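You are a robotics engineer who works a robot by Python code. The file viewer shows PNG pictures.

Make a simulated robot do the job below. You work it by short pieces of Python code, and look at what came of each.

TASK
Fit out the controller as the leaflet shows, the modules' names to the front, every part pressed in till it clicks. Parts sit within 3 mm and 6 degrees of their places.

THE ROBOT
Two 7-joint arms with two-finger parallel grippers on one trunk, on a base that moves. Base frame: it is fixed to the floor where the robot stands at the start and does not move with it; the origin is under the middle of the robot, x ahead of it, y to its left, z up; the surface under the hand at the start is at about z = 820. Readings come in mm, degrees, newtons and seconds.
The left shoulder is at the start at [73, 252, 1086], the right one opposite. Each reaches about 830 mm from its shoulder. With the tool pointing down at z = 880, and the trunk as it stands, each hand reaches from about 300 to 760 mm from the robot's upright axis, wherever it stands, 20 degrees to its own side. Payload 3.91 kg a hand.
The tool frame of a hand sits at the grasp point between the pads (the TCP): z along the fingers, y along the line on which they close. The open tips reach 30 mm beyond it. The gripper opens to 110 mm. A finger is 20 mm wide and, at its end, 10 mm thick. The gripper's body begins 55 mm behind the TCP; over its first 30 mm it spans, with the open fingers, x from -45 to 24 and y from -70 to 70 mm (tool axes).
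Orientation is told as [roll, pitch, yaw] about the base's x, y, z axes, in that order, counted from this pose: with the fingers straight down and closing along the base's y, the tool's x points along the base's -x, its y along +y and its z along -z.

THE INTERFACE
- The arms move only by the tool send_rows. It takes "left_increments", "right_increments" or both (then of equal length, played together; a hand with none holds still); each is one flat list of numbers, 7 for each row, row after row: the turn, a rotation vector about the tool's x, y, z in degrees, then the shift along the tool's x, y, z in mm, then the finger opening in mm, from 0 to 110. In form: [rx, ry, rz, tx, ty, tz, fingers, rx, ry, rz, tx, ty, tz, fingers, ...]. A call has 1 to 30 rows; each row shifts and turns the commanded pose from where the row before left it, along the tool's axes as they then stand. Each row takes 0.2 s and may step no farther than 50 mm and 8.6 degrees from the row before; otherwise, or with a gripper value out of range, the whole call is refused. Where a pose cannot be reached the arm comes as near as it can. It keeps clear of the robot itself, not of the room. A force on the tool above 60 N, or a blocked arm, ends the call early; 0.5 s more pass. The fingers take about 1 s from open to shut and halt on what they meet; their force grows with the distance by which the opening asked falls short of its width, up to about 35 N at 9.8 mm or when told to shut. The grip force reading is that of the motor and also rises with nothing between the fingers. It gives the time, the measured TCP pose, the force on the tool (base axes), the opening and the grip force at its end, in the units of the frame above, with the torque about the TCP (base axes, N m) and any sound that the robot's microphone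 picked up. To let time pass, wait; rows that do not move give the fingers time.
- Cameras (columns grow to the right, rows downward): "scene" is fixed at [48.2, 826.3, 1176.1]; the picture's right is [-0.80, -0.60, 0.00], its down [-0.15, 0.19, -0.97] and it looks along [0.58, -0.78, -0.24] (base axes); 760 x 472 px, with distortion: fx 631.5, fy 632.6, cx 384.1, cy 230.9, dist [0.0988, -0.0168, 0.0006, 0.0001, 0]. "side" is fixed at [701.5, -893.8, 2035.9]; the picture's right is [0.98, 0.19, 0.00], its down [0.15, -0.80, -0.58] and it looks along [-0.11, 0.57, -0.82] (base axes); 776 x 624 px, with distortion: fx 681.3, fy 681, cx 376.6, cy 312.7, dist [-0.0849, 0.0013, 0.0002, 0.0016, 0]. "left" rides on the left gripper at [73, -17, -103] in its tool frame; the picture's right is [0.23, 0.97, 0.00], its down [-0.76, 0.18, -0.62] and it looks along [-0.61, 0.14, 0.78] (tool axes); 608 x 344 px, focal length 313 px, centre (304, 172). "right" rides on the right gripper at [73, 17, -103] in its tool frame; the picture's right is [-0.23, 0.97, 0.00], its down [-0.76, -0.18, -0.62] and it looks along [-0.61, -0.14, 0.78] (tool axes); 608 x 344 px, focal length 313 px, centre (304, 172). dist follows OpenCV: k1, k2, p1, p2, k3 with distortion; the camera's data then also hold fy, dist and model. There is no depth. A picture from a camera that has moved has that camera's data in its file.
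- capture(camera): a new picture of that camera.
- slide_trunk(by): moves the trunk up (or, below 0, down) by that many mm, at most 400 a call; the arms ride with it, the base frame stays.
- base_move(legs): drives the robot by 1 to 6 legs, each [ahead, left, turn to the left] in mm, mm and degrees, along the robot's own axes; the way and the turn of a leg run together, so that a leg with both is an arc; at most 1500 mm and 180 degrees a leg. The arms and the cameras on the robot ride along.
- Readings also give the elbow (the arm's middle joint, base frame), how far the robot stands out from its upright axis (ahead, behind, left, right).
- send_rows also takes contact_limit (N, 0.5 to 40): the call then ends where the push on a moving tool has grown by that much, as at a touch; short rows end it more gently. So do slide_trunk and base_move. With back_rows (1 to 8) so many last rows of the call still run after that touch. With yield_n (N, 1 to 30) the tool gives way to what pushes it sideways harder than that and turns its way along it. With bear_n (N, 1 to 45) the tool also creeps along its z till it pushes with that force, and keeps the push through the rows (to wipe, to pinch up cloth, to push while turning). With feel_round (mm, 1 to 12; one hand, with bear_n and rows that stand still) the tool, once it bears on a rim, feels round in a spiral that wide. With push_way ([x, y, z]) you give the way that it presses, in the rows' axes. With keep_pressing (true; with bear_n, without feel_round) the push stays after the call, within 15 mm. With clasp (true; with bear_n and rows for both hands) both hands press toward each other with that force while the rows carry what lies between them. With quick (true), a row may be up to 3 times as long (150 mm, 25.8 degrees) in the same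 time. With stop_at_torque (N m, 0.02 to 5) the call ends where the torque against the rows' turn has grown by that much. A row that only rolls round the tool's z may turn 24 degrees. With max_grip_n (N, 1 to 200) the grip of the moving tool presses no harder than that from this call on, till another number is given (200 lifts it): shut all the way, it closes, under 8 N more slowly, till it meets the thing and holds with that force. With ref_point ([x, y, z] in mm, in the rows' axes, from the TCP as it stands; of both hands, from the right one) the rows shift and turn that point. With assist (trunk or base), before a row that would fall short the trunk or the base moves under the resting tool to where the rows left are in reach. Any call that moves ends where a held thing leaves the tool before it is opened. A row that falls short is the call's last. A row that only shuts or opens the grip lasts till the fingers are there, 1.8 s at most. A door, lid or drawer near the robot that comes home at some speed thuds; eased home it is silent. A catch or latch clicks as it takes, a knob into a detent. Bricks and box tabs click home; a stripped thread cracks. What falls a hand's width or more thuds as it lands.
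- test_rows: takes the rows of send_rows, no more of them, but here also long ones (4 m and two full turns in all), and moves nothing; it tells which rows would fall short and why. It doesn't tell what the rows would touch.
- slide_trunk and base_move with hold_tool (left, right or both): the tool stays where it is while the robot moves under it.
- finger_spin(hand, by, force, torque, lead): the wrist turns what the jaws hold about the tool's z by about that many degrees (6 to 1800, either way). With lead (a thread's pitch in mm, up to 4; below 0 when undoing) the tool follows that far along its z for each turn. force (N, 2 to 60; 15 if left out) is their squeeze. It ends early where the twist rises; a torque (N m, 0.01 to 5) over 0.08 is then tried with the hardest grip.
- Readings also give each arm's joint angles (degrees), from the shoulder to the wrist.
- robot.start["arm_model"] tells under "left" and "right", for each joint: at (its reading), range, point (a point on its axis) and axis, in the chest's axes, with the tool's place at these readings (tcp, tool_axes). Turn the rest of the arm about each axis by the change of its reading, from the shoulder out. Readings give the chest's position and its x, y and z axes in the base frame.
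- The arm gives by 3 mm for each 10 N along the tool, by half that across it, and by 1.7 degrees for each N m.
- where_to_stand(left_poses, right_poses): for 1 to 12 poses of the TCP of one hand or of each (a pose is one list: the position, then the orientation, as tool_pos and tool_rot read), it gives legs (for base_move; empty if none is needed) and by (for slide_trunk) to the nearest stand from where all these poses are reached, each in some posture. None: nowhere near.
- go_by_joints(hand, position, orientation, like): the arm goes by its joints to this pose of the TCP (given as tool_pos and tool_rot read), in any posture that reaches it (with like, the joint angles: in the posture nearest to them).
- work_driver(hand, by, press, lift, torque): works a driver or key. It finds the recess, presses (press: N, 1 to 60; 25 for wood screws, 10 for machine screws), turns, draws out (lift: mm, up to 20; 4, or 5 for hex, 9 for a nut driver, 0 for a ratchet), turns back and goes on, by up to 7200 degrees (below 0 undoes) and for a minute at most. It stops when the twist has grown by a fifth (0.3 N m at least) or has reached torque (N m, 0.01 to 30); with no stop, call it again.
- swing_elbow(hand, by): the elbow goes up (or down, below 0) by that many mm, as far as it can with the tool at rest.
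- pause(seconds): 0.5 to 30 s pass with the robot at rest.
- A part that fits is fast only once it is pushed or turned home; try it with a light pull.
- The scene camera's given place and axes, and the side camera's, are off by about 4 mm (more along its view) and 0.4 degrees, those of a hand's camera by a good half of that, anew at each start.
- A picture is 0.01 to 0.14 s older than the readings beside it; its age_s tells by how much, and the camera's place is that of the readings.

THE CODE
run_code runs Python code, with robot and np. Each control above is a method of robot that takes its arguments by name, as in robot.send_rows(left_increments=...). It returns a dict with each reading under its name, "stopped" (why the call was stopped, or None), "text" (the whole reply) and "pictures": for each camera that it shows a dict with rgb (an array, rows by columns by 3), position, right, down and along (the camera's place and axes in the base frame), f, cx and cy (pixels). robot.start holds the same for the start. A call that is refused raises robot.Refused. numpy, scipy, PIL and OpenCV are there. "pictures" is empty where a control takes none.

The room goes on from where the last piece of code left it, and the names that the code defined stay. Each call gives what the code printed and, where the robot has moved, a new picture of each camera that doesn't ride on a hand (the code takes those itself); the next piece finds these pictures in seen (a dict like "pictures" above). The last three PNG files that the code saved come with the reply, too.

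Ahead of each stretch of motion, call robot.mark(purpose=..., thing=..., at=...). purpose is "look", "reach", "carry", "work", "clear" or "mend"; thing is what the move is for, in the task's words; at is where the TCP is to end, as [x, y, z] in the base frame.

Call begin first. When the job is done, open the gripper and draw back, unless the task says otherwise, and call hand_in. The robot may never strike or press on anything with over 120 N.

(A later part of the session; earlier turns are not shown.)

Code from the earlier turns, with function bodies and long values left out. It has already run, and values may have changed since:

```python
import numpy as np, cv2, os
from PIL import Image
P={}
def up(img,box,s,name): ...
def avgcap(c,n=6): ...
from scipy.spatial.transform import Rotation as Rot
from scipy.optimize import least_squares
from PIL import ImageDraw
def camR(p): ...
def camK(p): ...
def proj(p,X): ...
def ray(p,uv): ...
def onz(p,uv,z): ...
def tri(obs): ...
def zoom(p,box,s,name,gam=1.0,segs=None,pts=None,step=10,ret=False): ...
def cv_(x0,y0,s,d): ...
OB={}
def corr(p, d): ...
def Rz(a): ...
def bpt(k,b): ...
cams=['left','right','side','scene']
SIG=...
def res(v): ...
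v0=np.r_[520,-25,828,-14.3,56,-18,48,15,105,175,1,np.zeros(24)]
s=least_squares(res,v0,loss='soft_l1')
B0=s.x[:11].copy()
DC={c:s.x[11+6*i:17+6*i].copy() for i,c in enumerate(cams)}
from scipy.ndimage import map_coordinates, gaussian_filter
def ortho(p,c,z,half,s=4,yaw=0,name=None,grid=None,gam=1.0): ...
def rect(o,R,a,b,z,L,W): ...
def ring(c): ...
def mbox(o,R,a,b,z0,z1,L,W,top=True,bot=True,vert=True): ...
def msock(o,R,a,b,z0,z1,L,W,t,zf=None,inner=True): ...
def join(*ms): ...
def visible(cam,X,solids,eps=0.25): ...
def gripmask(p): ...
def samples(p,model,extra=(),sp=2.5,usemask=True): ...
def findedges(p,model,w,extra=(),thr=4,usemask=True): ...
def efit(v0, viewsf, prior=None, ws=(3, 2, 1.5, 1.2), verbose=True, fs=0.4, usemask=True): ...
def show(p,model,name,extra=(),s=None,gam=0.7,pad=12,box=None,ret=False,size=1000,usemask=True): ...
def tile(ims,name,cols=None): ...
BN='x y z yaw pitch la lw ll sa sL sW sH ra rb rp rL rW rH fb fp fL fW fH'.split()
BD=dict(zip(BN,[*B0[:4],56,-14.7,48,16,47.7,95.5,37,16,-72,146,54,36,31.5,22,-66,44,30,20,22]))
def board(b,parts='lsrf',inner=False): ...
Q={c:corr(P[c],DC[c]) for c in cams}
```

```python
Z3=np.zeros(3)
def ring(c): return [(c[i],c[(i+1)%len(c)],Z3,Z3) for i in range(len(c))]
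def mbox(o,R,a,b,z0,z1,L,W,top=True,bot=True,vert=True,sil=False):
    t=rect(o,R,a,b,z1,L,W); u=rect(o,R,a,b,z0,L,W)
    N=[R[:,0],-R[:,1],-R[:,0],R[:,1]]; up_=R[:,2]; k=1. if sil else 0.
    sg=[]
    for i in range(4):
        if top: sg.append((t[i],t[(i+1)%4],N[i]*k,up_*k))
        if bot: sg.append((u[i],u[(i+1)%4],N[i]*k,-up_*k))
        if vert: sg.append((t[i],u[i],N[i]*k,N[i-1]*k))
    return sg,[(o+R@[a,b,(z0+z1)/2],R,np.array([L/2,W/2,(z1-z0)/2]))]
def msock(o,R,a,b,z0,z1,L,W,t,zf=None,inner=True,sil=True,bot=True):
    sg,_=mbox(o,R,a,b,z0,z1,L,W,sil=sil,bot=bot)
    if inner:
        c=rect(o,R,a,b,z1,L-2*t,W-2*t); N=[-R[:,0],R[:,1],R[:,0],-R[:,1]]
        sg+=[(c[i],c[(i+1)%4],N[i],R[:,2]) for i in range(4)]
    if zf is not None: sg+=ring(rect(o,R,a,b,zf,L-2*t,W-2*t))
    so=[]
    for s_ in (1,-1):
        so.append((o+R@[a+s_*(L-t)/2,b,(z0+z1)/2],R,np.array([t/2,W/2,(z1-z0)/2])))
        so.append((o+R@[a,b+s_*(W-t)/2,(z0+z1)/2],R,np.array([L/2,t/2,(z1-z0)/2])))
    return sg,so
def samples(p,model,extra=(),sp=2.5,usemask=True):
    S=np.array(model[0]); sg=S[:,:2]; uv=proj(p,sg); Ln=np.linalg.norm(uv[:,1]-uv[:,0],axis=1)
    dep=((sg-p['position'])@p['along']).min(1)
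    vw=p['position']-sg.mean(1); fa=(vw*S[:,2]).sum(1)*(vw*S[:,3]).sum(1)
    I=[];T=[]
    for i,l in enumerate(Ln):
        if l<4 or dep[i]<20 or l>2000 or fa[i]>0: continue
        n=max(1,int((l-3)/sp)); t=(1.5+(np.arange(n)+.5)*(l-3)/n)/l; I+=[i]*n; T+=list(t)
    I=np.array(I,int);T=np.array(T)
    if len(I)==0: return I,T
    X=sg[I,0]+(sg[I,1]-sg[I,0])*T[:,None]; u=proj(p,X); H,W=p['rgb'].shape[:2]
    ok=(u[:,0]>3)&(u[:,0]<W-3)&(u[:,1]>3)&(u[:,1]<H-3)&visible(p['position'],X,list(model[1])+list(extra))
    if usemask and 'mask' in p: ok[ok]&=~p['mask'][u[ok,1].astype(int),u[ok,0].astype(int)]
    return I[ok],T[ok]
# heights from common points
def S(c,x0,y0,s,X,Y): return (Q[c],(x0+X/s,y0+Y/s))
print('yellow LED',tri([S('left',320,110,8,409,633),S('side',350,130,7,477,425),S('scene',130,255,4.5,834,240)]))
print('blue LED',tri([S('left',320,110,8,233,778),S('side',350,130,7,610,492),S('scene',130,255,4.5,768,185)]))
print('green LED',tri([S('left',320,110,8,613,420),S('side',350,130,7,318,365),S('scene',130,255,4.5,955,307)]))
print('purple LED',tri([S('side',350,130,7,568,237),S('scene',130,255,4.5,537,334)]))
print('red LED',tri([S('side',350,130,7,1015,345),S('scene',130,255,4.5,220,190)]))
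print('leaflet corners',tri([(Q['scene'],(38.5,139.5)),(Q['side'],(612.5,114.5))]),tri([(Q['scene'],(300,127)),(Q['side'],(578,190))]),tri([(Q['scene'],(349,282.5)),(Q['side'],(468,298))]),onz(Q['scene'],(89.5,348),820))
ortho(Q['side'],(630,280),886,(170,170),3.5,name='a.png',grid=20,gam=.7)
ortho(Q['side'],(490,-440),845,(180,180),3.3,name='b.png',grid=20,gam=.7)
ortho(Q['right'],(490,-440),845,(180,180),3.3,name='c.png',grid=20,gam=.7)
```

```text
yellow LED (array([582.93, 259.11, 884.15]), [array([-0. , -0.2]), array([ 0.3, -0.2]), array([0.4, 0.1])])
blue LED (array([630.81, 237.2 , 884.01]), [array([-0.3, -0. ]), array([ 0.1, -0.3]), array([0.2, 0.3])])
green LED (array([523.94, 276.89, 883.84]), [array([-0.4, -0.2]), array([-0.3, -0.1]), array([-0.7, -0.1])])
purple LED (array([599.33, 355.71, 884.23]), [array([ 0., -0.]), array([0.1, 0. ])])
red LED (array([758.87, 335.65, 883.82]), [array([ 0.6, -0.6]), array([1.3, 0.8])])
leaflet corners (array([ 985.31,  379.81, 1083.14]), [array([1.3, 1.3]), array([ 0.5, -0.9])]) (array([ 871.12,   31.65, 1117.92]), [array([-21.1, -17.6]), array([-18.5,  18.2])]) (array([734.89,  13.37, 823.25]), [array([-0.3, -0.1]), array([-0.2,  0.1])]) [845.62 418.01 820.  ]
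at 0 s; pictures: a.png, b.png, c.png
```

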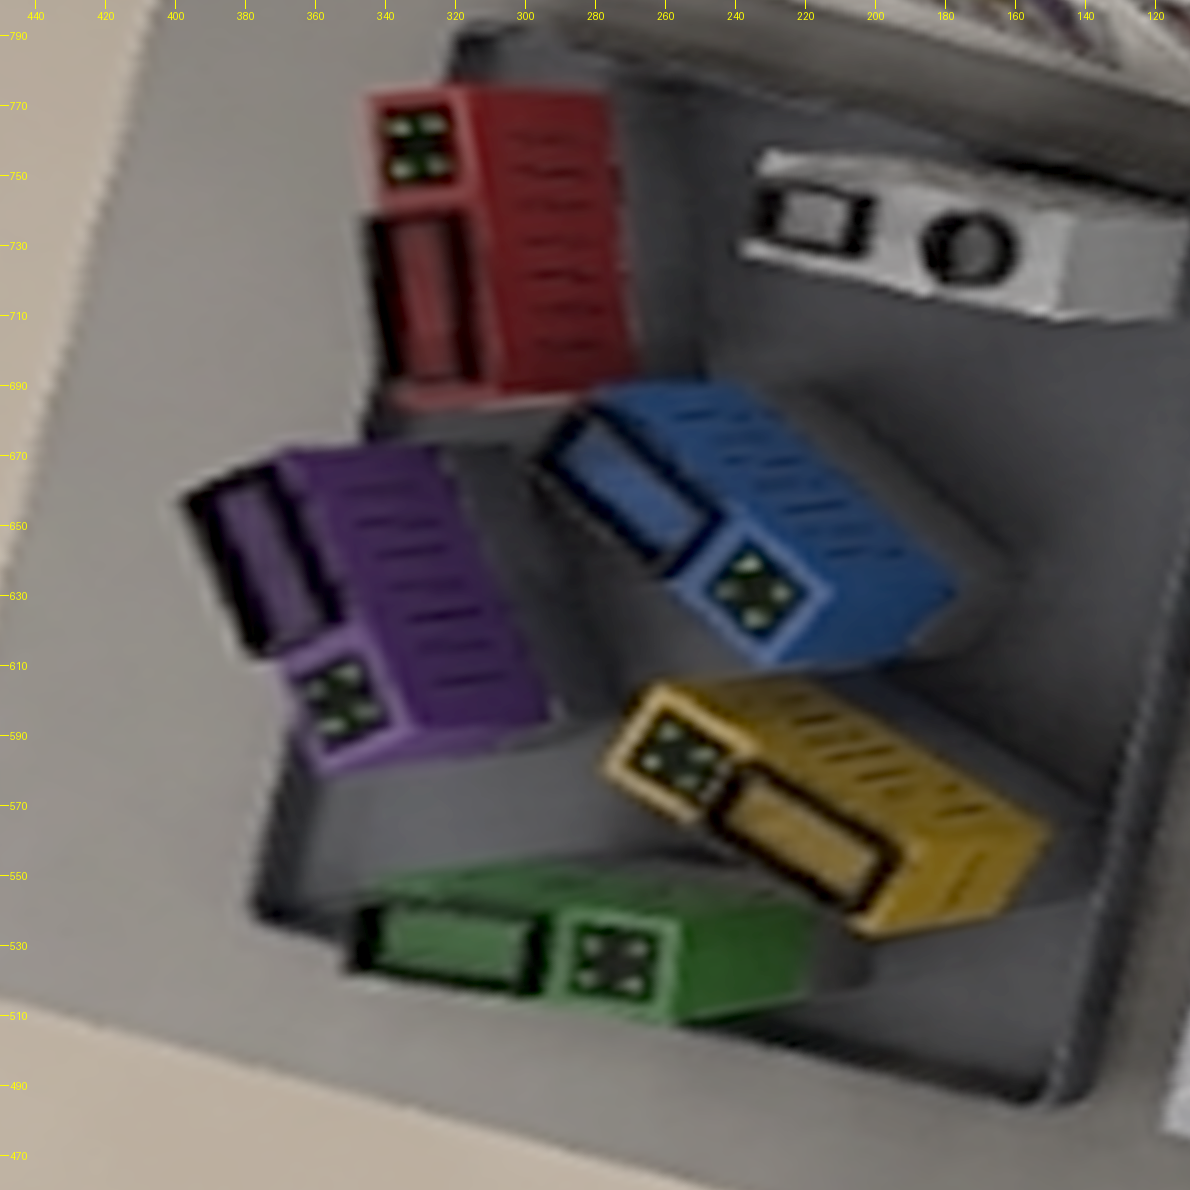

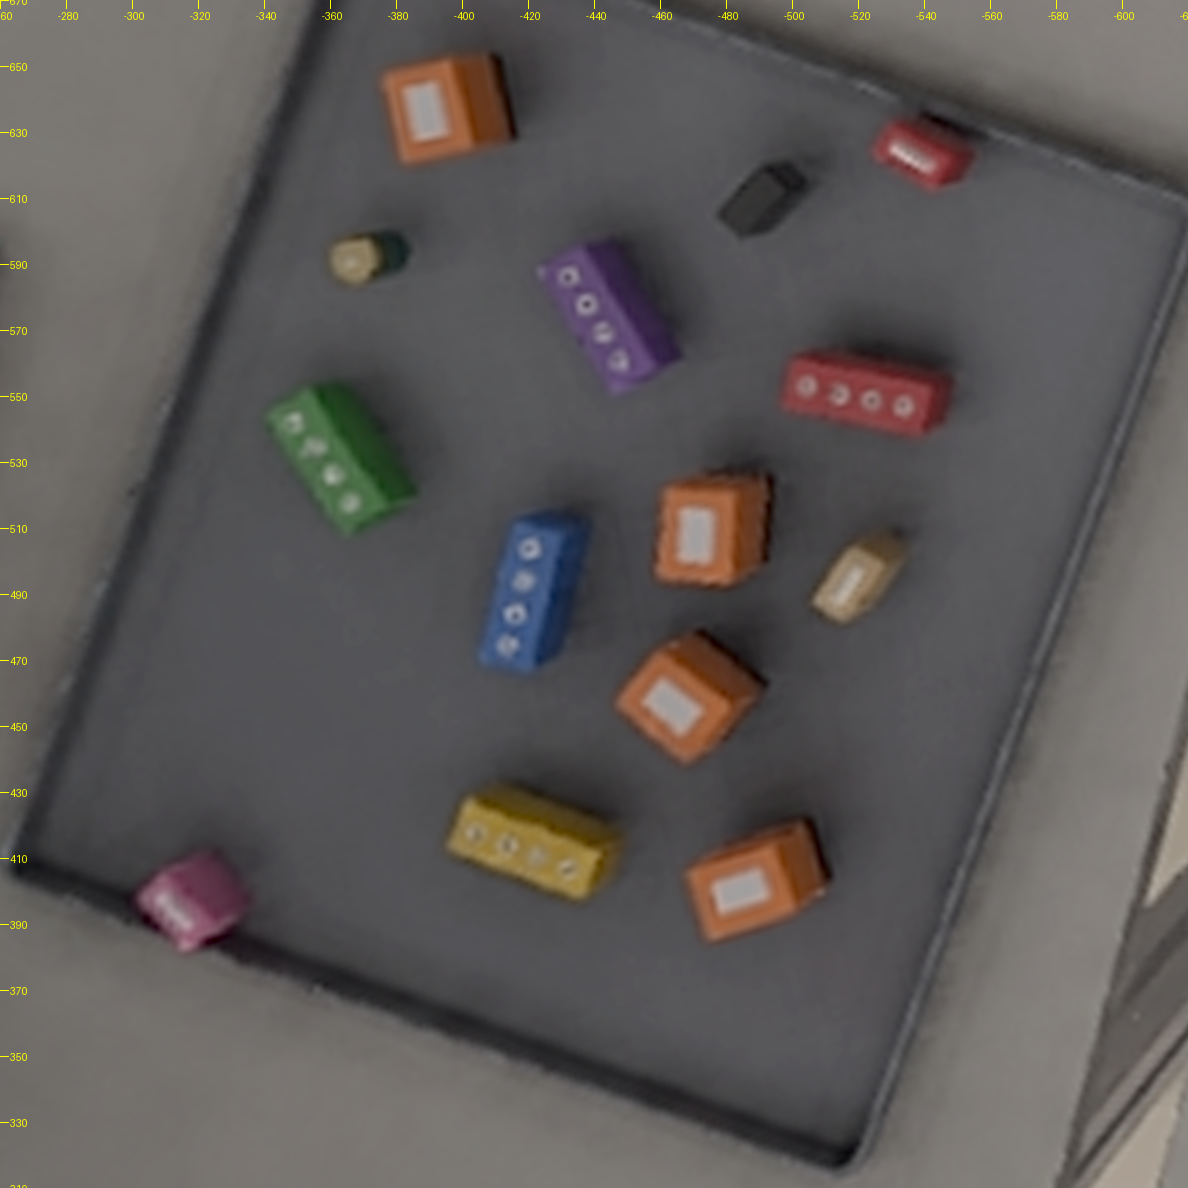

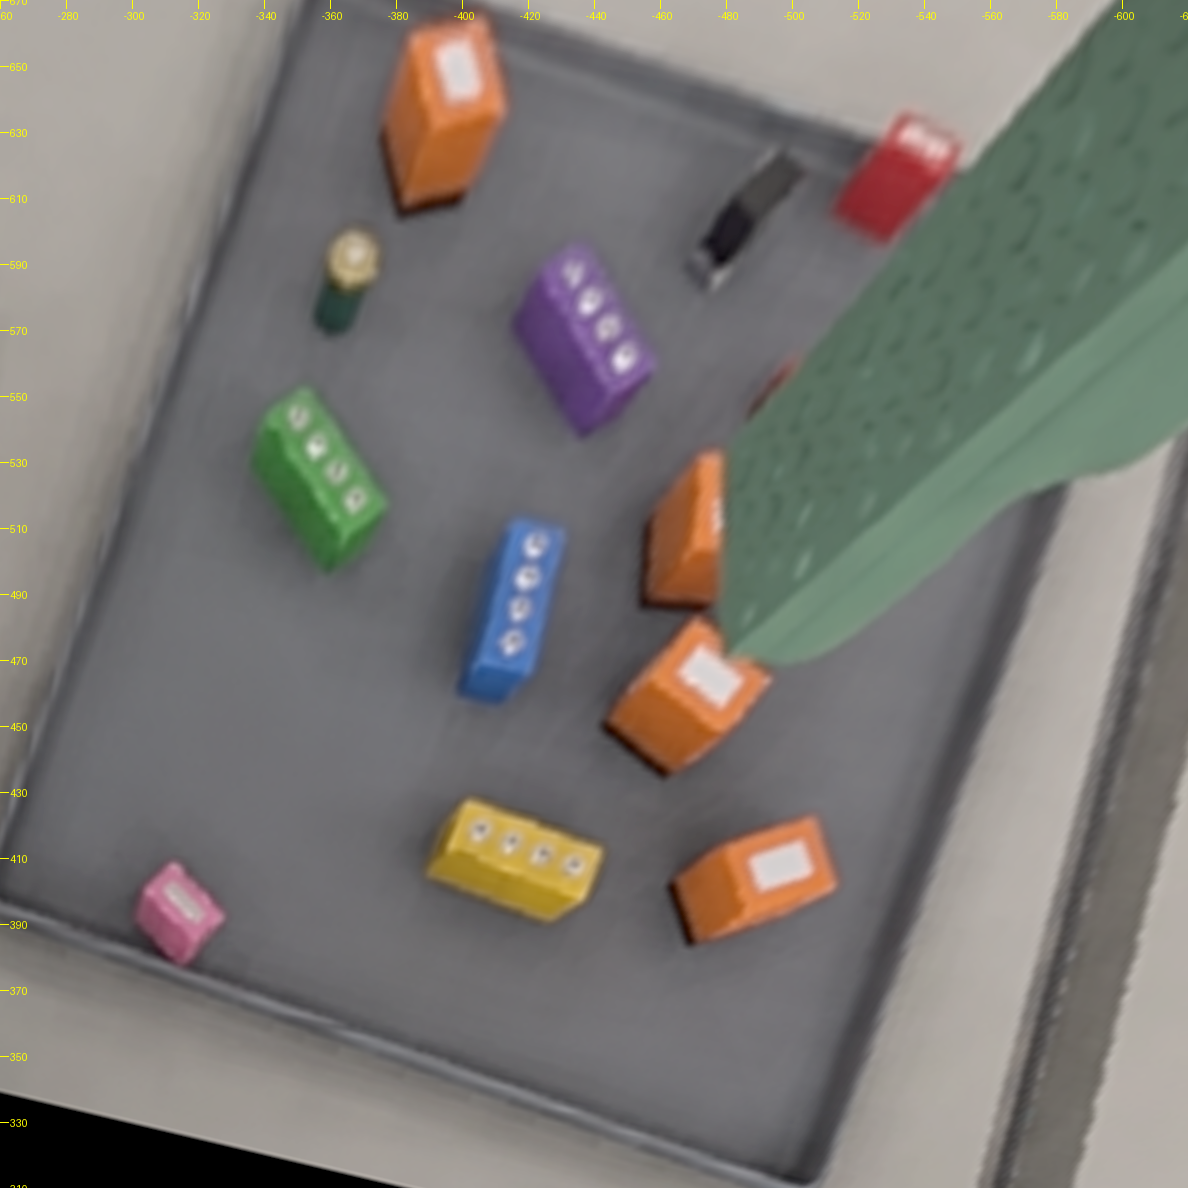

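```python
DM=dict(zt=822.,mL=88,mW=30,mH=62,mG=20,ka=-16,kL=49,kW=21,kH=8,da=28,dL=22,dW=20,ca=-26,cL=32,cW=18,cH=7,ba=19,bR=12,
        tL=42,tW=15,tH=22,yL=28,yW=22,yH=36,uL=21,uW=10,uH=30,eL=20,eW=9,eH=30,oR=7,oH=25)
PT={'m_red':[730,331,7],'m_white':[733,193,-101],'m_blue':[649,258,-131],'m_green':[527.5,304.5,-97],'m_yellow':[568,235,59],'m_purple':[625.5,366,-158],
    'y_A':[638,-393,12],'y_B':[509,-475,-3],'y_C':[459,-468,52],'y_D':[403,-489,107],
    't_green':[530,-357,35],'t_blue':[489,-418,-12],'t_yellow':[412,-418,70],'t_purple':[574,-440,31],'t_red':[550,-519,79],
    'u_pink':[396,-315,45],'u_tan':[494,-519,-33],'u_red':[624,-538,63],'e_card':[608,-488,-42],'o_bat':[591,-367,0]}
def mcyl(o,R,a,b,z0,z1,r,n=12,bot=True,solid=True):
    an=np.arange(n)*2*np.pi/n; rr=r*(1+1/np.cos(np.pi/n))/2
    t=np.c_[a+rr*np.cos(an),b+rr*np.sin(an),np.full(n,z1)]@R.T+o; u=t+R[:,2]*(z0-z1)
    N=np.c_[np.cos(an+np.pi/n),np.sin(an+np.pi/n),np.zeros(n)]@R.T; sg=[]
    for i in range(n):
        sg.append((t[i],t[(i+1)%n],Z3,Z3)); sg.append((t[i],u[i],N[i],N[i-1]))
        if bot: sg.append((u[i],u[(i+1)%n],N[i],-R[:,2]))
    return sg,([(o+R@[a,b,(z0+z1)/2],R,np.array([r*.72,r*.72,(z1-z0)/2]))] if solid else [])
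def part(n,o,R,D=None):
    # o: middle of the underside
    D=D or DM; k=n[0]
    if k=='m':
        ms=[mbox(o,R,0,0,0,D['mH'],D['mL'],D['mW']),(ring(rect(o,R,0,0,D['mG'],D['mL'],D['mW'])),[])]
        if n=='m_white':
            ms+=[msock(o,R,D['ca'],0,D['mH'],D['mH']+D['cH'],D['cL'],D['cW'],3,inner=False),mcyl(o,R,D['ba'],0,D['mH'],D['mH']+D['cH'],D['bR'],n=10)]
        else:
            ms+=[msock(o,R,D['ka'],0,D['mH'],D['mH']+D['kH'],D['kL'],D['kW'],3,inner=False),(ring(rect(o,R,D['da'],0,D['mH']+.3,D['dL'],D['dW'])),[])]
        return join(*ms)
    if k=='o': return mcyl(o,R,0,0,0,D['oH'],D['oR'],n=10)
    return mbox(o,R,0,0,0,D[k+'H'],D[k+'L'],D[k+'W'])
def ppart(n,q,D=None):
    D=D or DM
    return part(n,np.array([q[0],q[1],q[3] if len(q)>3 else D['zt']]),Rz(q[2]),D)
mods=[n for n in PT if n[0]=='m']; smalls=[n for n in PT if n[0]!='m']
M=join(*[ppart(n,PT[n]) for n in mods])
tile([show(Q['scene'],M,None,ret=True,size=900),show(Q['side'],M,None,ret=True,size=700)],'a.png')
M=join(*[ppart(n,PT[n]) for n in smalls])
tile([show(Q['right'],M,None,ret=True,size=750),show(Q['side'],M,None,ret=True,size=750)],'b.png')
show(Q['scene'],M,'c.png',size=1300)
```

```text
at 0 s; pictures: a.png, b.png, c.png
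```

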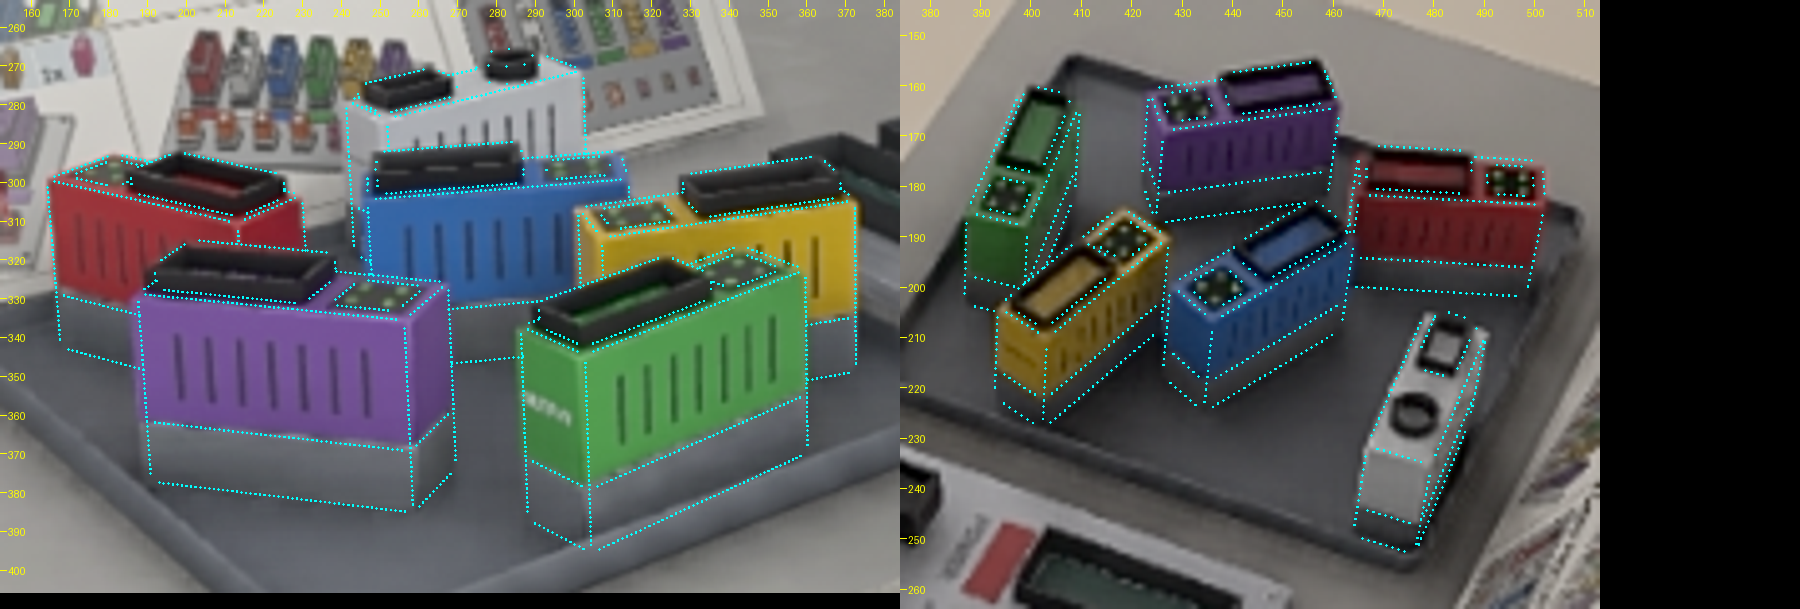

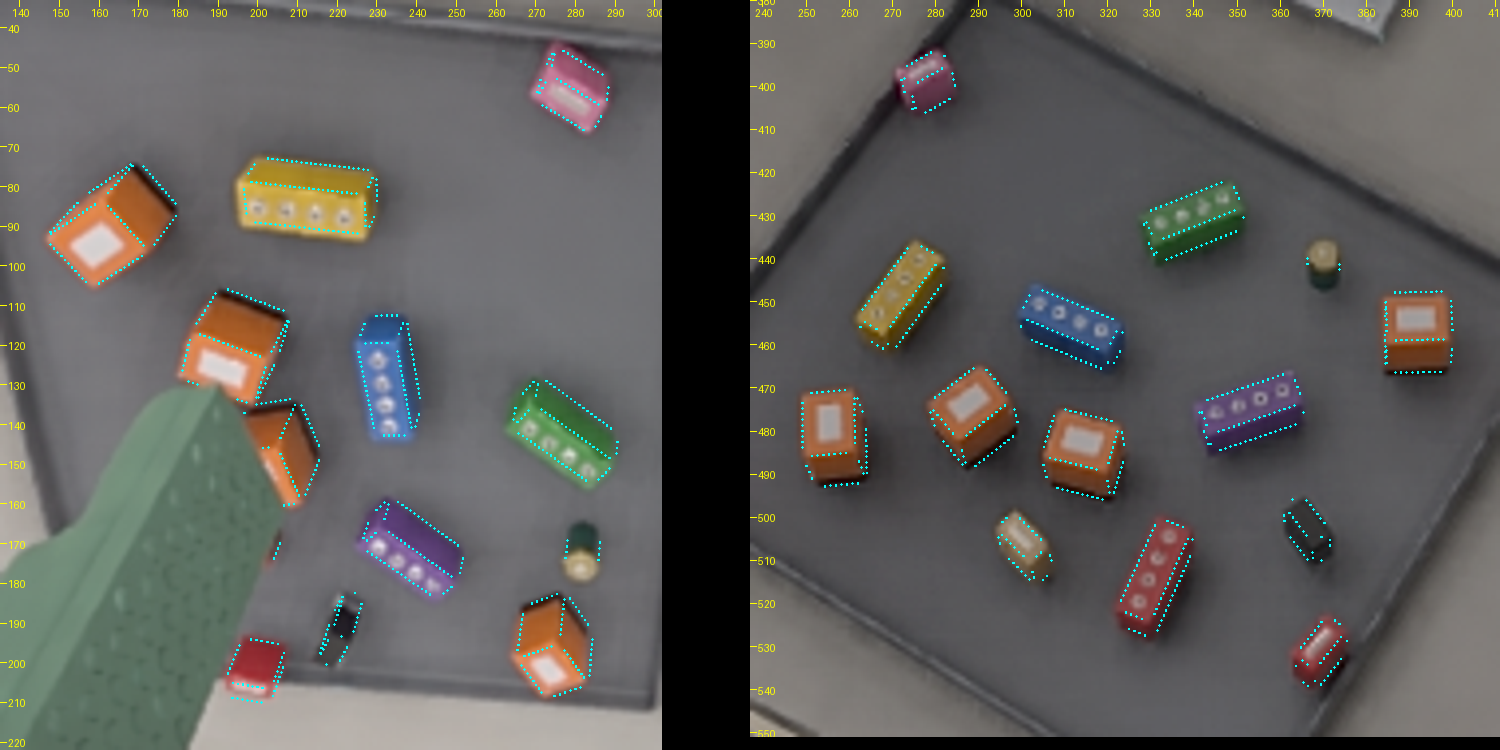

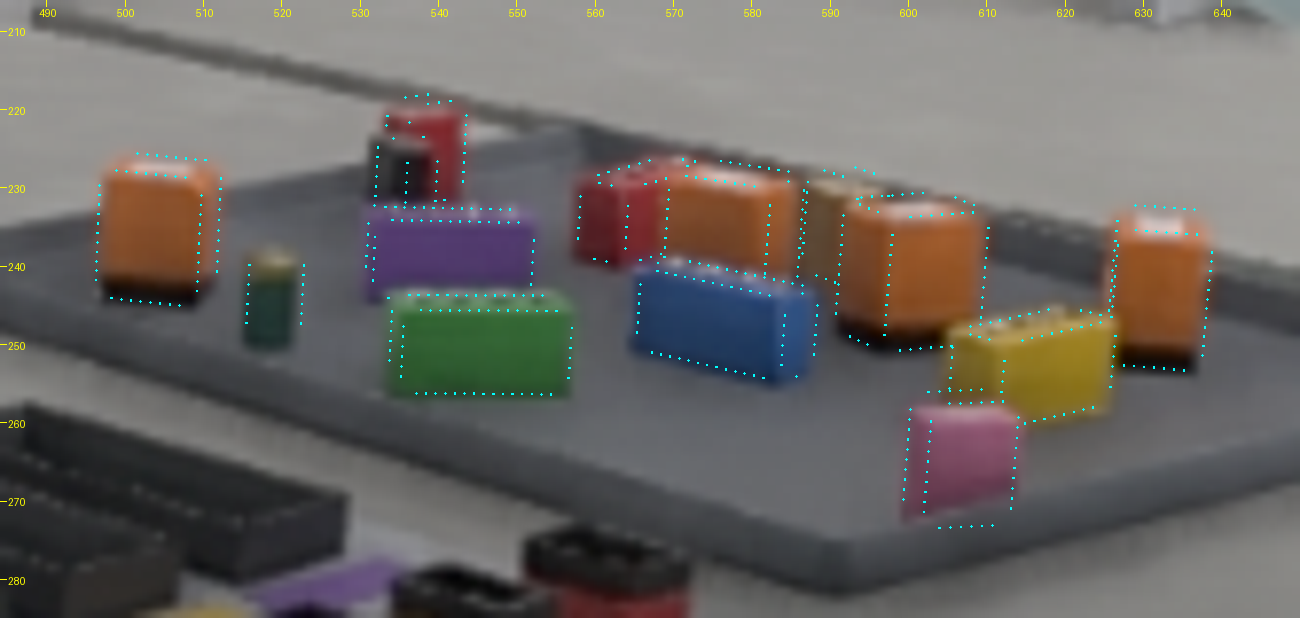

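```python
import time
t0=time.time()
DK=list(DM); PK=list(PT)
def unpack(v):
    i=0; dc={c:v[6*j:6*j+6] for j,c in enumerate(cams)}; i=24
    b=dict(zip(BN,v[i:i+len(BN)])); i+=len(BN)
    d=dict(zip(DK,v[i:i+len(DK)])); i+=len(DK)
    pt={n:v[i+3*j:i+3*j+3] for j,n in enumerate(PK)}
    return dc,b,d,pt
v0=np.r_[np.concatenate([DC[c] for c in cams]),[BD[k] for k in BN],[DM[k] for k in DK],np.concatenate([PT[n] for n in PK])].astype(float)
for c in cams: P[c]['fl']=gaussian_filter(P[c]['rgb'].astype(float),(0.5,0.5,0))
def vf(v):
    dc,b,d,pt=unpack(v)
    m=join(board(b),*[ppart(n,pt[n],d) for n in PK]); m=(np.array(m[0]),m[1])
    return [(corr(P[c],dc[c]),m,()) for c in cams]
def pr(v):
    return np.r_[v[:24]/np.concatenate([SIG[c] for c in cams]),(v[24:]-v0[24:])/5]
v=efit(v0,vf,pr,ws=(2,1.3))
dc,b,d,pt=unpack(v); print(dc); print({k:round(float(x),2) for k,x in b.items()}); print({k:round(float(x),2) for k,x in d.items()}); print(pt)
print(efit.sd[24:28],time.time()-t0)
```

```text
edges [(863, 0.15), (866, 0.18), (1195, 0.17), (1472, 0.25)]
{'left': array([ 1.81,  0.81, -2.05,  0.04,  0.05,  0.02]), 'right': array([-0.69, -0.93,  2.17, -0.16, -0.21, -0.01]), 'side': array([ 2.34,  0.33,  0.22, -0.26,  0.03, -0.21]), 'scene': array([ 0.05, -0.62,  7.95,  0.27,  0.07,  0.01])}
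{'x': 531.48, 'y': -38.95, 'z': 828.55, 'yaw': -14.79, 'pitch': 56.02, 'la': -14.81, 'lw': 47.71, 'll': 17.92, 'sa': 48.2, 'sL': 96.96, 'sW': 36.78, 'sH': 14.44, 'ra': -72.2, 'rb': 145.21, 'rp': 54.04, 'rL': 36.37, 'rW': 28.98, 'rH': 20.95, 'fb': -66.06, 'fp': 44.04, 'fL': 29.34, 'fW': 19.32, 'fH': 21.11}
{'zt': 823.29, 'mL': 89.94, 'mW': 28.84, 'mH': 61.31, 'mG': 21.34, 'ka': -15.94, 'kL': 50.81, 'kW': 23.73, 'kH': 7.02, 'da': 28.59, 'dL': 24.4, 'dW': 22.01, 'ca': -23.94, 'cL': 28.96, 'cW': 19.46, 'cH': 6.86, 'ba': 20.49, 'bR': 11.58, 'tL': 43.55, 'tW': 15.9, 'tH': 23.21, 'yL': 27.68, 'yW': 21.76, 'yH': 35.12, 'uL': 21.49, 'uW': 11.23, 'uH': 29.77, 'eL': 19.36, 'eW': 10.79, 'eH': 29.7, 'oR': 6.86, 'oH': 25.0}
{'m_red': array([728.19, 329.72,   5.7 ]), 'm_white': array([ 731.71,  193.76, -101.63]), 'm_blue': array([ 648.43,  257.52, -131.5 ]), 'm_green': array([526.9 , 304.32, -97.72]), 'm_yellow': array([567.61, 234.14,  58.87]), 'm_purple': array([ 623.63,  366.47, -155.22]), 'y_A': array([ 637.19, -394.58,   12.18]), 'y_B': array([ 509.94, -475.59,   -4.55]), 'y_C': array([ 458.98, -468.55,   50.45]), 'y_D': array([ 403.45, -489.24,  108.27]), 't_green': array([ 530.  , -358.81,   33.15]), 't_blue': array([ 489.1 , -418.1 ,  -13.78]), 't_yellow': array([ 412.67, -419.01,   68.83]), 't_purple': array([ 573.33, -440.77,   30.99]), 't_red': array([ 550.14, -519.49,   78.6 ]), 'u_pink': array([ 394.75, -315.2 ,   44.74]), 'u_tan': array([ 494.91, -519.  ,  -34.35]), 'u_red': array([ 623.62, -537.16,   60.42]), 'e_card': array([ 609.13, -488.89,  -42.7 ]), 'o_bat': array([ 591.34, -367.34,    0.05])}
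[2.49 0.98 1.21 0.07] 40.72359776496887
at 0 s; pictures: none, as the robot has not moved
```

```python
DC={c:np.array(x) for c,x in dc.items()}; BD={k:float(x) for k,x in b.items()}; DM={k:float(x) for k,x in d.items()}; PT={n:np.array(x) for n,x in pt.items()}
Q={c:corr(P[c],DC[c]) for c in cams}
R0=np.diag([-1.,1,-1])
def RT(rpy): return Rot.from_euler('xyz',rpy,degrees=True).as_matrix()@R0
def rpyof(R): return Rot.from_matrix(R@R0).as_euler('xyz',degrees=True)
LAST=dict(robot.start)
def pose(h): return np.array(LAST[h+'_tool_pos'],float),np.array(LAST[h+'_tool_rot'],float)
def bw(a,b_,z=0): return np.array([BD['x'],BD['y'],BD['z']])+Rz(BD['yaw'])@[a,b_,z]
def slot(i): return bw(BD['sa'],(2.5-i)*BD['pitch'])
def torows(p0,r0,pts):
    rows=[]; p=np.array(p0,float); R=RT(r0)
    for q,r,g in pts:
        R2=RT(r); rows+=list(np.degrees(Rot.from_matrix(R.T@R2).as_rotvec()))+list(R.T@(np.array(q)-p))+[float(g)]
        p=np.array(q,float);R=R2
    return [float(x) for x in rows]
def longpts(p0,r0,way):
    pts=[];p=np.array(p0,float);r=np.array(r0,float)
    for w in way:
        q=np.array(w[:3],float); r2=np.array([0,0,w[3]],float); n=int(abs(r2[2]-r[2])//100)+1
        for k in range(1,n+1): pts.append((p+(q-p)*k/n,r+(r2-r)*k/n,50))
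        p,r=q,r2
    return pts
def test(h,way):
    p,r=pose(h); return robot.test_rows(**{h+'_increments':torows(p,r,longpts(p,r,way))})['text']
order=['m_red','m_white','m_blue','m_green','m_yellow','m_purple']
for i,n in enumerate(order):
    for fl in (0,180):
        x,y,a=PT[n]; a=a+fl; 
        if a>200: continue
        s_=slot(i); e=BD['yaw']+fl
        print(n,fl,test('left',[(x,y,980,a),(x,y,888,a),(x,y,980,a),(*s_[:2],980,e),(*s_[:2],890,e)]))
```

```text
m_red 0 left hand would fall short: row 1, 2, 3 (row 1: joint 7 at its end (1 is at the shoulder); short by 30.0 mm and 0.0 degrees; another posture of the arm reaches the last pose; with assist the robot looks for a place from which the rows are in reach)
m_red 180 left hand would fall short: row 2, 3, 4 (row 2: the arm is stretched; short by 30.0 mm and 11.0 degrees; another posture of the arm reaches the last pose; with assist the robot looks for a place from which the rows are in reach)
m_white 0 left hand would fall short: row 2, 3, 4, 5 (row 2: joint 7 at its end (1 is at the shoulder); short by 209.0 mm and 49.0 degrees; another posture of the arm reaches the last pose; with assist the robot looks for a place from which the rows are in reach)
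m_white 180 left hand would fall short: row 1, 2, 3, 4 (row 1: the arm is stretched; short by 31.0 mm and 6.0 degrees; another posture of the arm reaches the last pose; with assist the robot looks for a place from which the rows are in reach)
m_blue 0 left hand would fall short: row 1, 2, 3, 4, 5, 6 (row 1: joint 6, 7 at its end (1 is at the shoulder); short by 15.0 mm and 5.0 degrees; another posture of the arm reaches the last pose; with assist the robot looks for a place from which the rows are in reach)
m_blue 180 every row is in reach
m_green 0 left hand would fall short: row 1, 2, 3, 4 (row 1: joint 6, 7 at its end (1 is at the shoulder); short by 126.0 mm and 38.0 degrees; another posture of the arm reaches the last pose; with assist the robot looks for a place from which the rows are in reach)
m_green 180 every row is in reach
m_yellow 0 left hand would fall short: row 4, 5 (row 4: the arm would meet the robot's body; short by 30.0 mm and 6.0 degrees; no clear posture reaches the last pose from here; it does with the base 100.0 mm ahead and 0.0 to the left; it does with the tool turned by [-4.0, -14.0, 0.0] degrees about the base axes; with assist the robot looks for a place from which the rows are in reach)
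m_purple 0 left hand would fall short: row 1, 2, 3, 4, 5, 6, 7 (row 1: joint 6, 7 at its end (1 is at the shoulder); short by 44.0 mm and 16.0 degrees; no clear posture reaches the last pose from here; it does with the base 0.0 mm ahead and -100.0 to the left; it does with the tool turned by [-13.0, -8.0, 0.0] degrees about the base axes; with assist the robot looks for a place from which the rows are in reach)
m_purple 180 left hand would fall short: row 5, 6 (row 5: the arm would meet the robot's body; short by 83.0 mm and 21.0 degrees; no clear posture reaches the last pose from here; it does with the base 0.0 mm ahead and -100.0 to the left; it does with the tool turned by [-8.0, -29.0, 0.0] degrees about the base axes; with assist the robot looks for a place from which the rows are in reach)
at 0 s; pictures: scene, side
```

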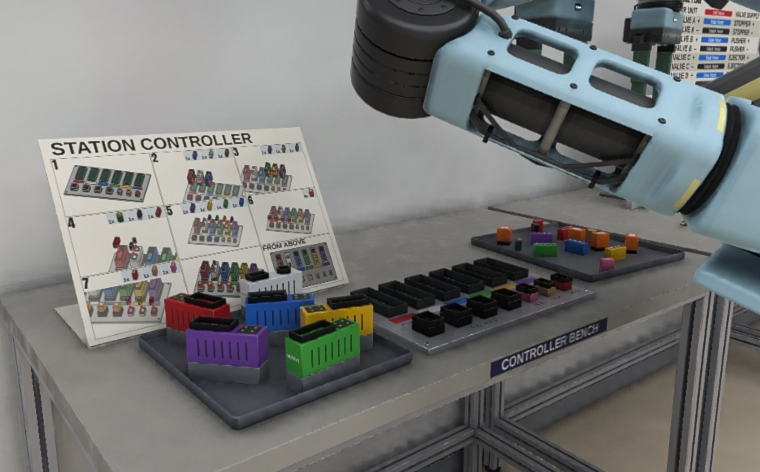

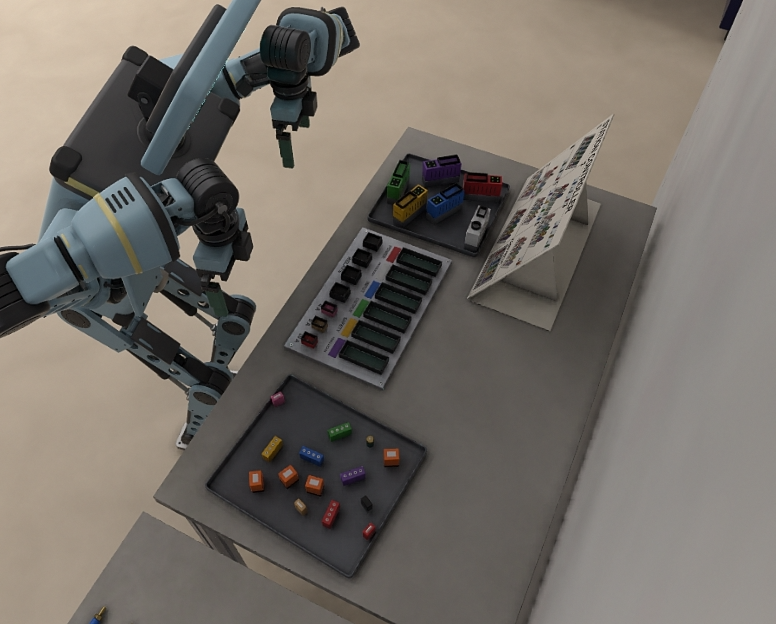

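```python
print(onz(Q['side'],(245,315),400),onz(Q['side'],(228,385),400),onz(Q['side'],(190,440),20),onz(Q['side'],(240,300),500))
e=[onz(Q['side'],u,820) for u in [(408,127.5),(155,497)]]; print(e,[Rz(14.8)@x for x in e])
def tp(x,y,z,a): return [float(x),float(y),float(z),0.,0.,float((a+180)%360-180)]
Lp=[tp(*PT[n][:2],z,PT[n][2]) for n in ['m_red','m_white','m_purple'] for z in (888,980)]+[tp(*slot(i)[:2],z,-15) for i in (0,5) for z in (890,980)]
Rp=[tp(*PT[n][:2],z,PT[n][2]) for n in ['y_A','u_red','u_pink'] for z in (858,960)]+[tp(*bw(a,b_)[:2],z,-15) for a,b_,z in [(32,140,930),(32,140,980),(68,84,980),(-72,145,890),(-72,-154,890)]]
print(robot.where_to_stand(left_poses=Lp,right_poses=Rp)['text'])
print(robot.where_to_stand(left_poses=Lp)['text'])
print(robot.where_to_stand(right_poses=Rp)['text'])
zoom(P['side'],(0,0,400,480),2.5,'a.png',.7,step=50)
zoom(P['scene'],(380,250,760,472),3.3,'b.png',.7,step=50)
```

```text
[111.82 144.1  400.  ] [135.66 -88.95 400.  ] [ -54.86 -119.6    20.  ] [118.84 126.88 500.  ]
[array([509.43, 555.81, 820.  ]), array([ 220.5, -549.6,  820. ])] [array([350.55, 667.51, 820.  ]), array([ 353.57, -475.04,  820.  ])]
legs: [[150.0, 75.0, 0.0], [0.0, 0.0, -15.0]]
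by: 0.0
legs: [[225.0, -75.0, 0.0]]
by: 0.0
legs: [[0.0, 0.0, 30.0]]
by: 100.0
at 0 s; pictures: scene, side, a.png, b.png
```

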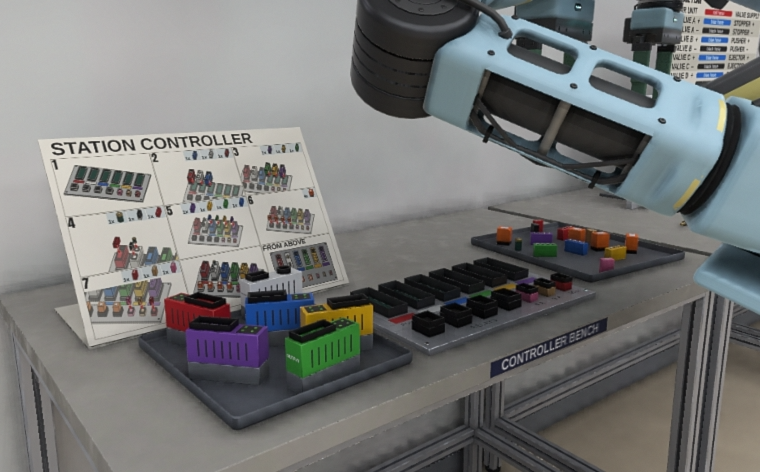

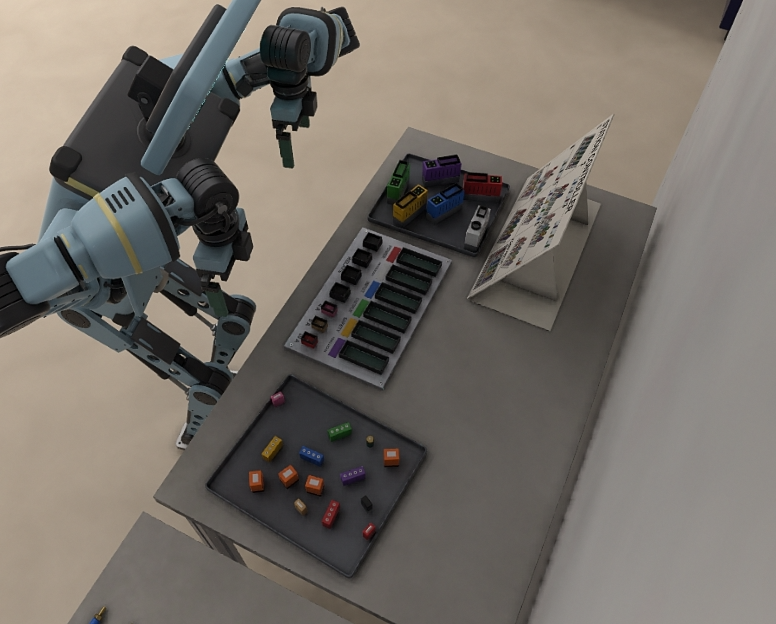

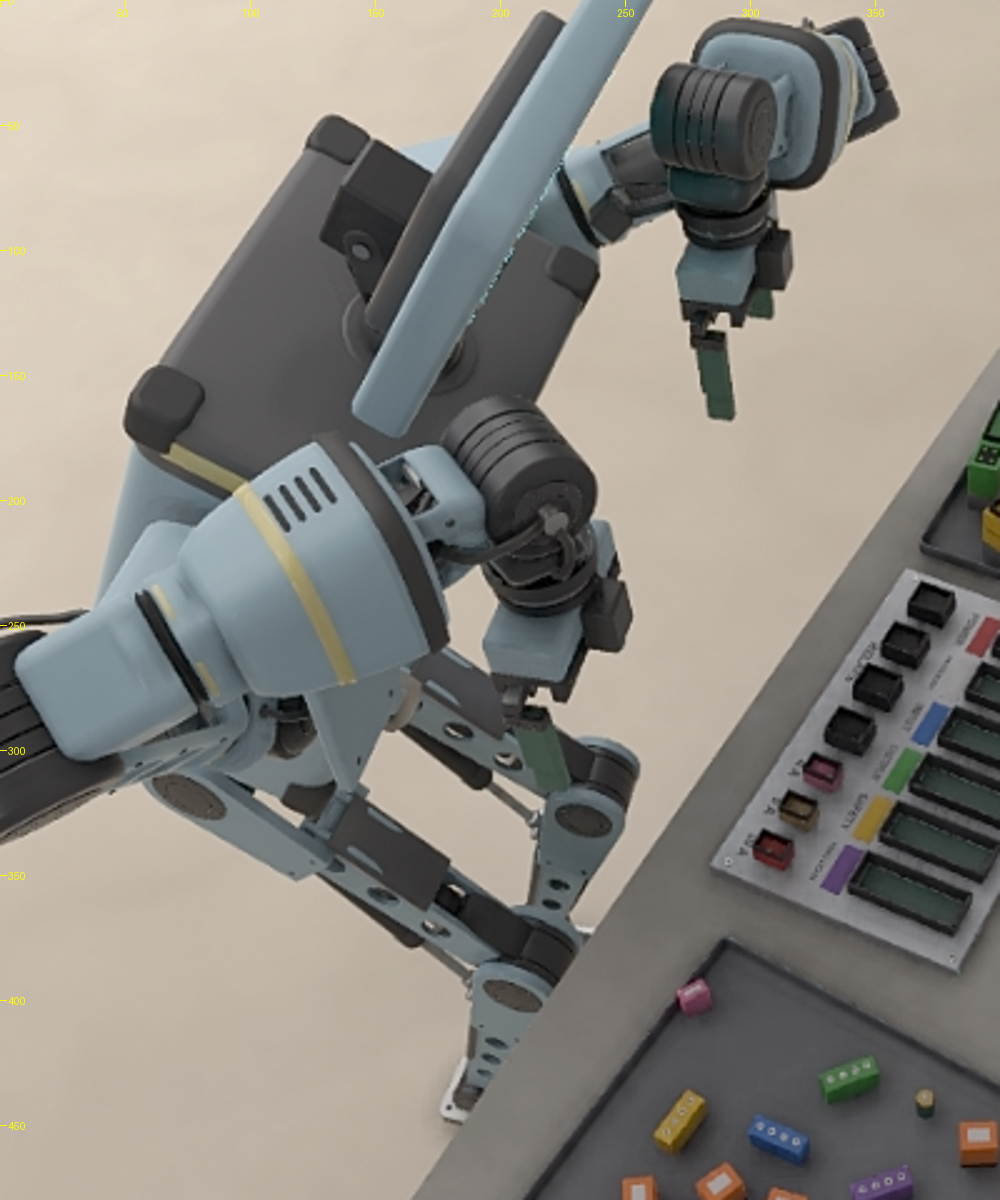

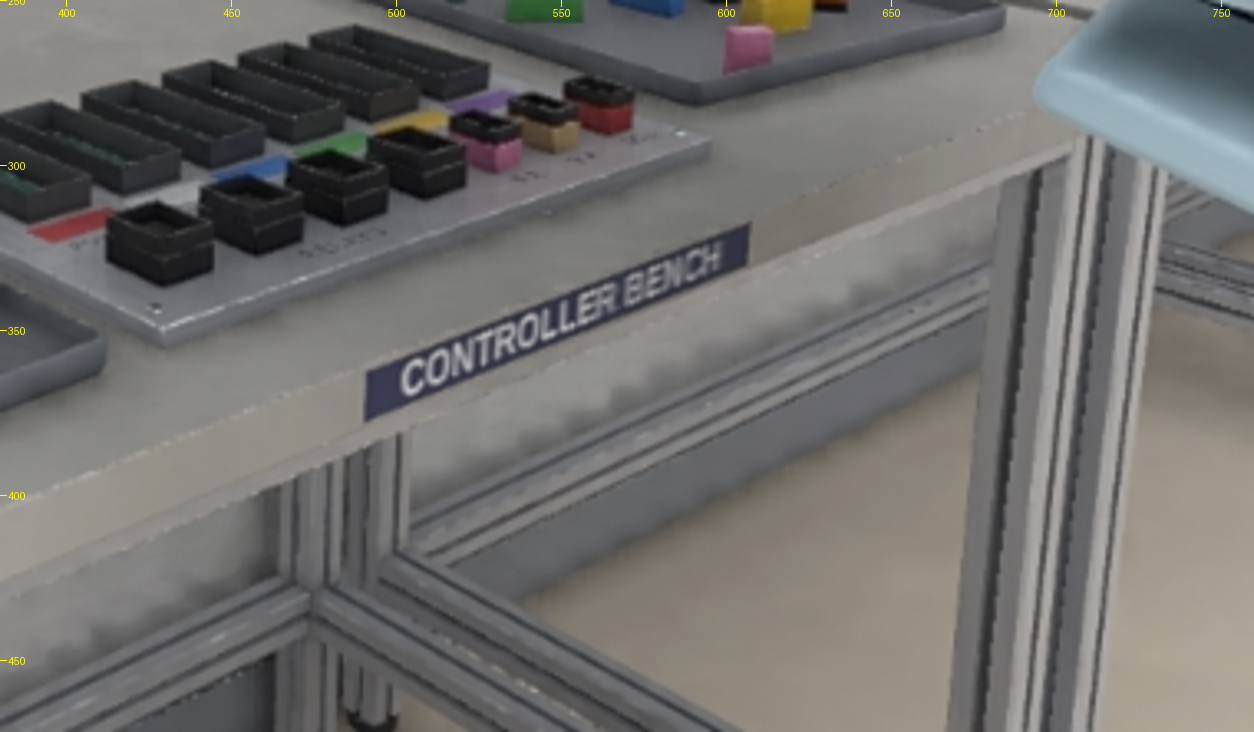

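```python
def toR(st,w):
    o=Rz(-14.8)@[st[0],st[1],0]; q=Rz(-st[2])@(np.array([w[0],w[1],0])-o); return (q[0],q[1],w[2],w[3]-st[2])
def short(t): return 'ok' if 'every row' in t else t.split('short: ')[1].split(';')[0]+';'+t.split(';')[1]
for st in [(80,98,-14.8),(110,98,-14.8),(140,98,-14.8)]:
  print(st)
  for i,n in enumerate(order):
    for fl in (180,):
        x,y,a=PT[n]; a=a+fl; s_=slot(i); e=BD['yaw']+fl
        print('  ',n,fl,short(test('left',[toR(st,w) for w in [(x,y,980,a),(x,y,888,a),(x,y,990,a),(*s_[:2],990,e),(*s_[:2],890,e)]])))
  for n,(a_,b_,z) in {'t_red':(32,140,920),'e_card':(24,84,925),'o_bat':(68,84,925),'t_purple':(32,-140,920),'y_A':(-72,145,880),'u_red':(-72,-154,880),'u_pink':(-72,-66,880)}.items():
        x,y,a=PT[n]; s_=bw(a_,b_); e=BD['yaw']
        print('  ',n,short(test('right',[toR(st,w) for w in [(x,y,950,a),(x,y,858,a),(x,y,970,a),(*s_[:2],970,e),(*s_[:2],z,e)]])))
```

```text
(80, 98, -14.8)
   m_red 180 ok
   m_white 180 ok
   m_blue 180 ok
   m_green 180 ok
   m_yellow 180 ok
   m_purple 180 row 5 (row 5: the arm would meet the robot's body; short by 10.0 mm and 3.0 degrees
   t_red row 4, 5 (row 4: joint 2 at its end (1 is at the shoulder); short by 295.0 mm and 45.0 degrees
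   e_card row 4, 5 (row 4: joint 2 at its end (1 is at the shoulder); short by 261.0 mm and 14.0 degrees
   o_bat row 4, 5 (row 4: joint 2 at its end (1 is at the shoulder); short by 266.0 mm and 9.0 degrees
   t_purple ok
   y_A row 4, 5 (row 4: joint 2 at its end (1 is at the shoulder); short by 360.0 mm and 18.0 degrees
   u_red ok
   u_pink row 4, 5 (row 4: joint 2 at its end (1 is at the shoulder); short by 35.0 mm and 8.0 degrees
(110, 98, -14.8)
   m_red 180 ok
   m_white 180 ok
   m_blue 180 ok
   m_green 180 ok
   m_yellow 180 ok
   m_purple 180 ok
   t_red row 4, 5 (row 4: joint 2 at its end (1 is at the shoulder); short by 275.0 mm and 42.0 degrees
   e_card row 4, 5 (row 4: joint 2 at its end (1 is at the shoulder); short by 234.0 mm and 12.0 degrees
   o_bat row 4, 5 (row 4: joint 2 at its end (1 is at the shoulder); short by 239.0 mm and 8.0 degrees
   t_purple ok
   y_A row 4, 5 (row 4: joint 2 at its end (1 is at the shoulder); short by 326.0 mm and 16.0 degrees
   u_red ok
   u_pink row 4, 5 (row 4: joint 2 at its end (1 is at the shoulder); short by 34.0 mm and 8.0 degrees
(140, 98, -14.8)
   m_red 180 ok
   m_white 180 ok
   m_blue 180 ok
   m_green 180 row 1, 2, 3 (row 1: joint 4 at its end (1 is at the shoulder); short by 34.0 mm and 11.0 degrees
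   m_yellow 180 ok
   m_purple 180 ok
   t_red row 4, 5 (row 4: joint 2 at its end (1 is at the shoulder); short by 261.0 mm and 40.0 degrees
   e_card row 4, 5 (row 4: joint 2 at its end (1 is at the shoulder); short by 218.0 mm and 11.0 degrees
   o_bat row 4, 5 (row 4: joint 2 at its end (1 is at the shoulder); short by 221.0 mm and 8.0 degrees
   t_purple ok
   y_A row 4, 5 (row 4: joint 2 at its end (1 is at the shoulder); short by 307.0 mm and 16.0 degrees
   u_red ok
   u_pink row 4, 5 (row 4: joint 2 at its end (1 is at the shoulder); short by 38.0 mm and 10.0 degrees
at 0 s; pictures: scene, side
```

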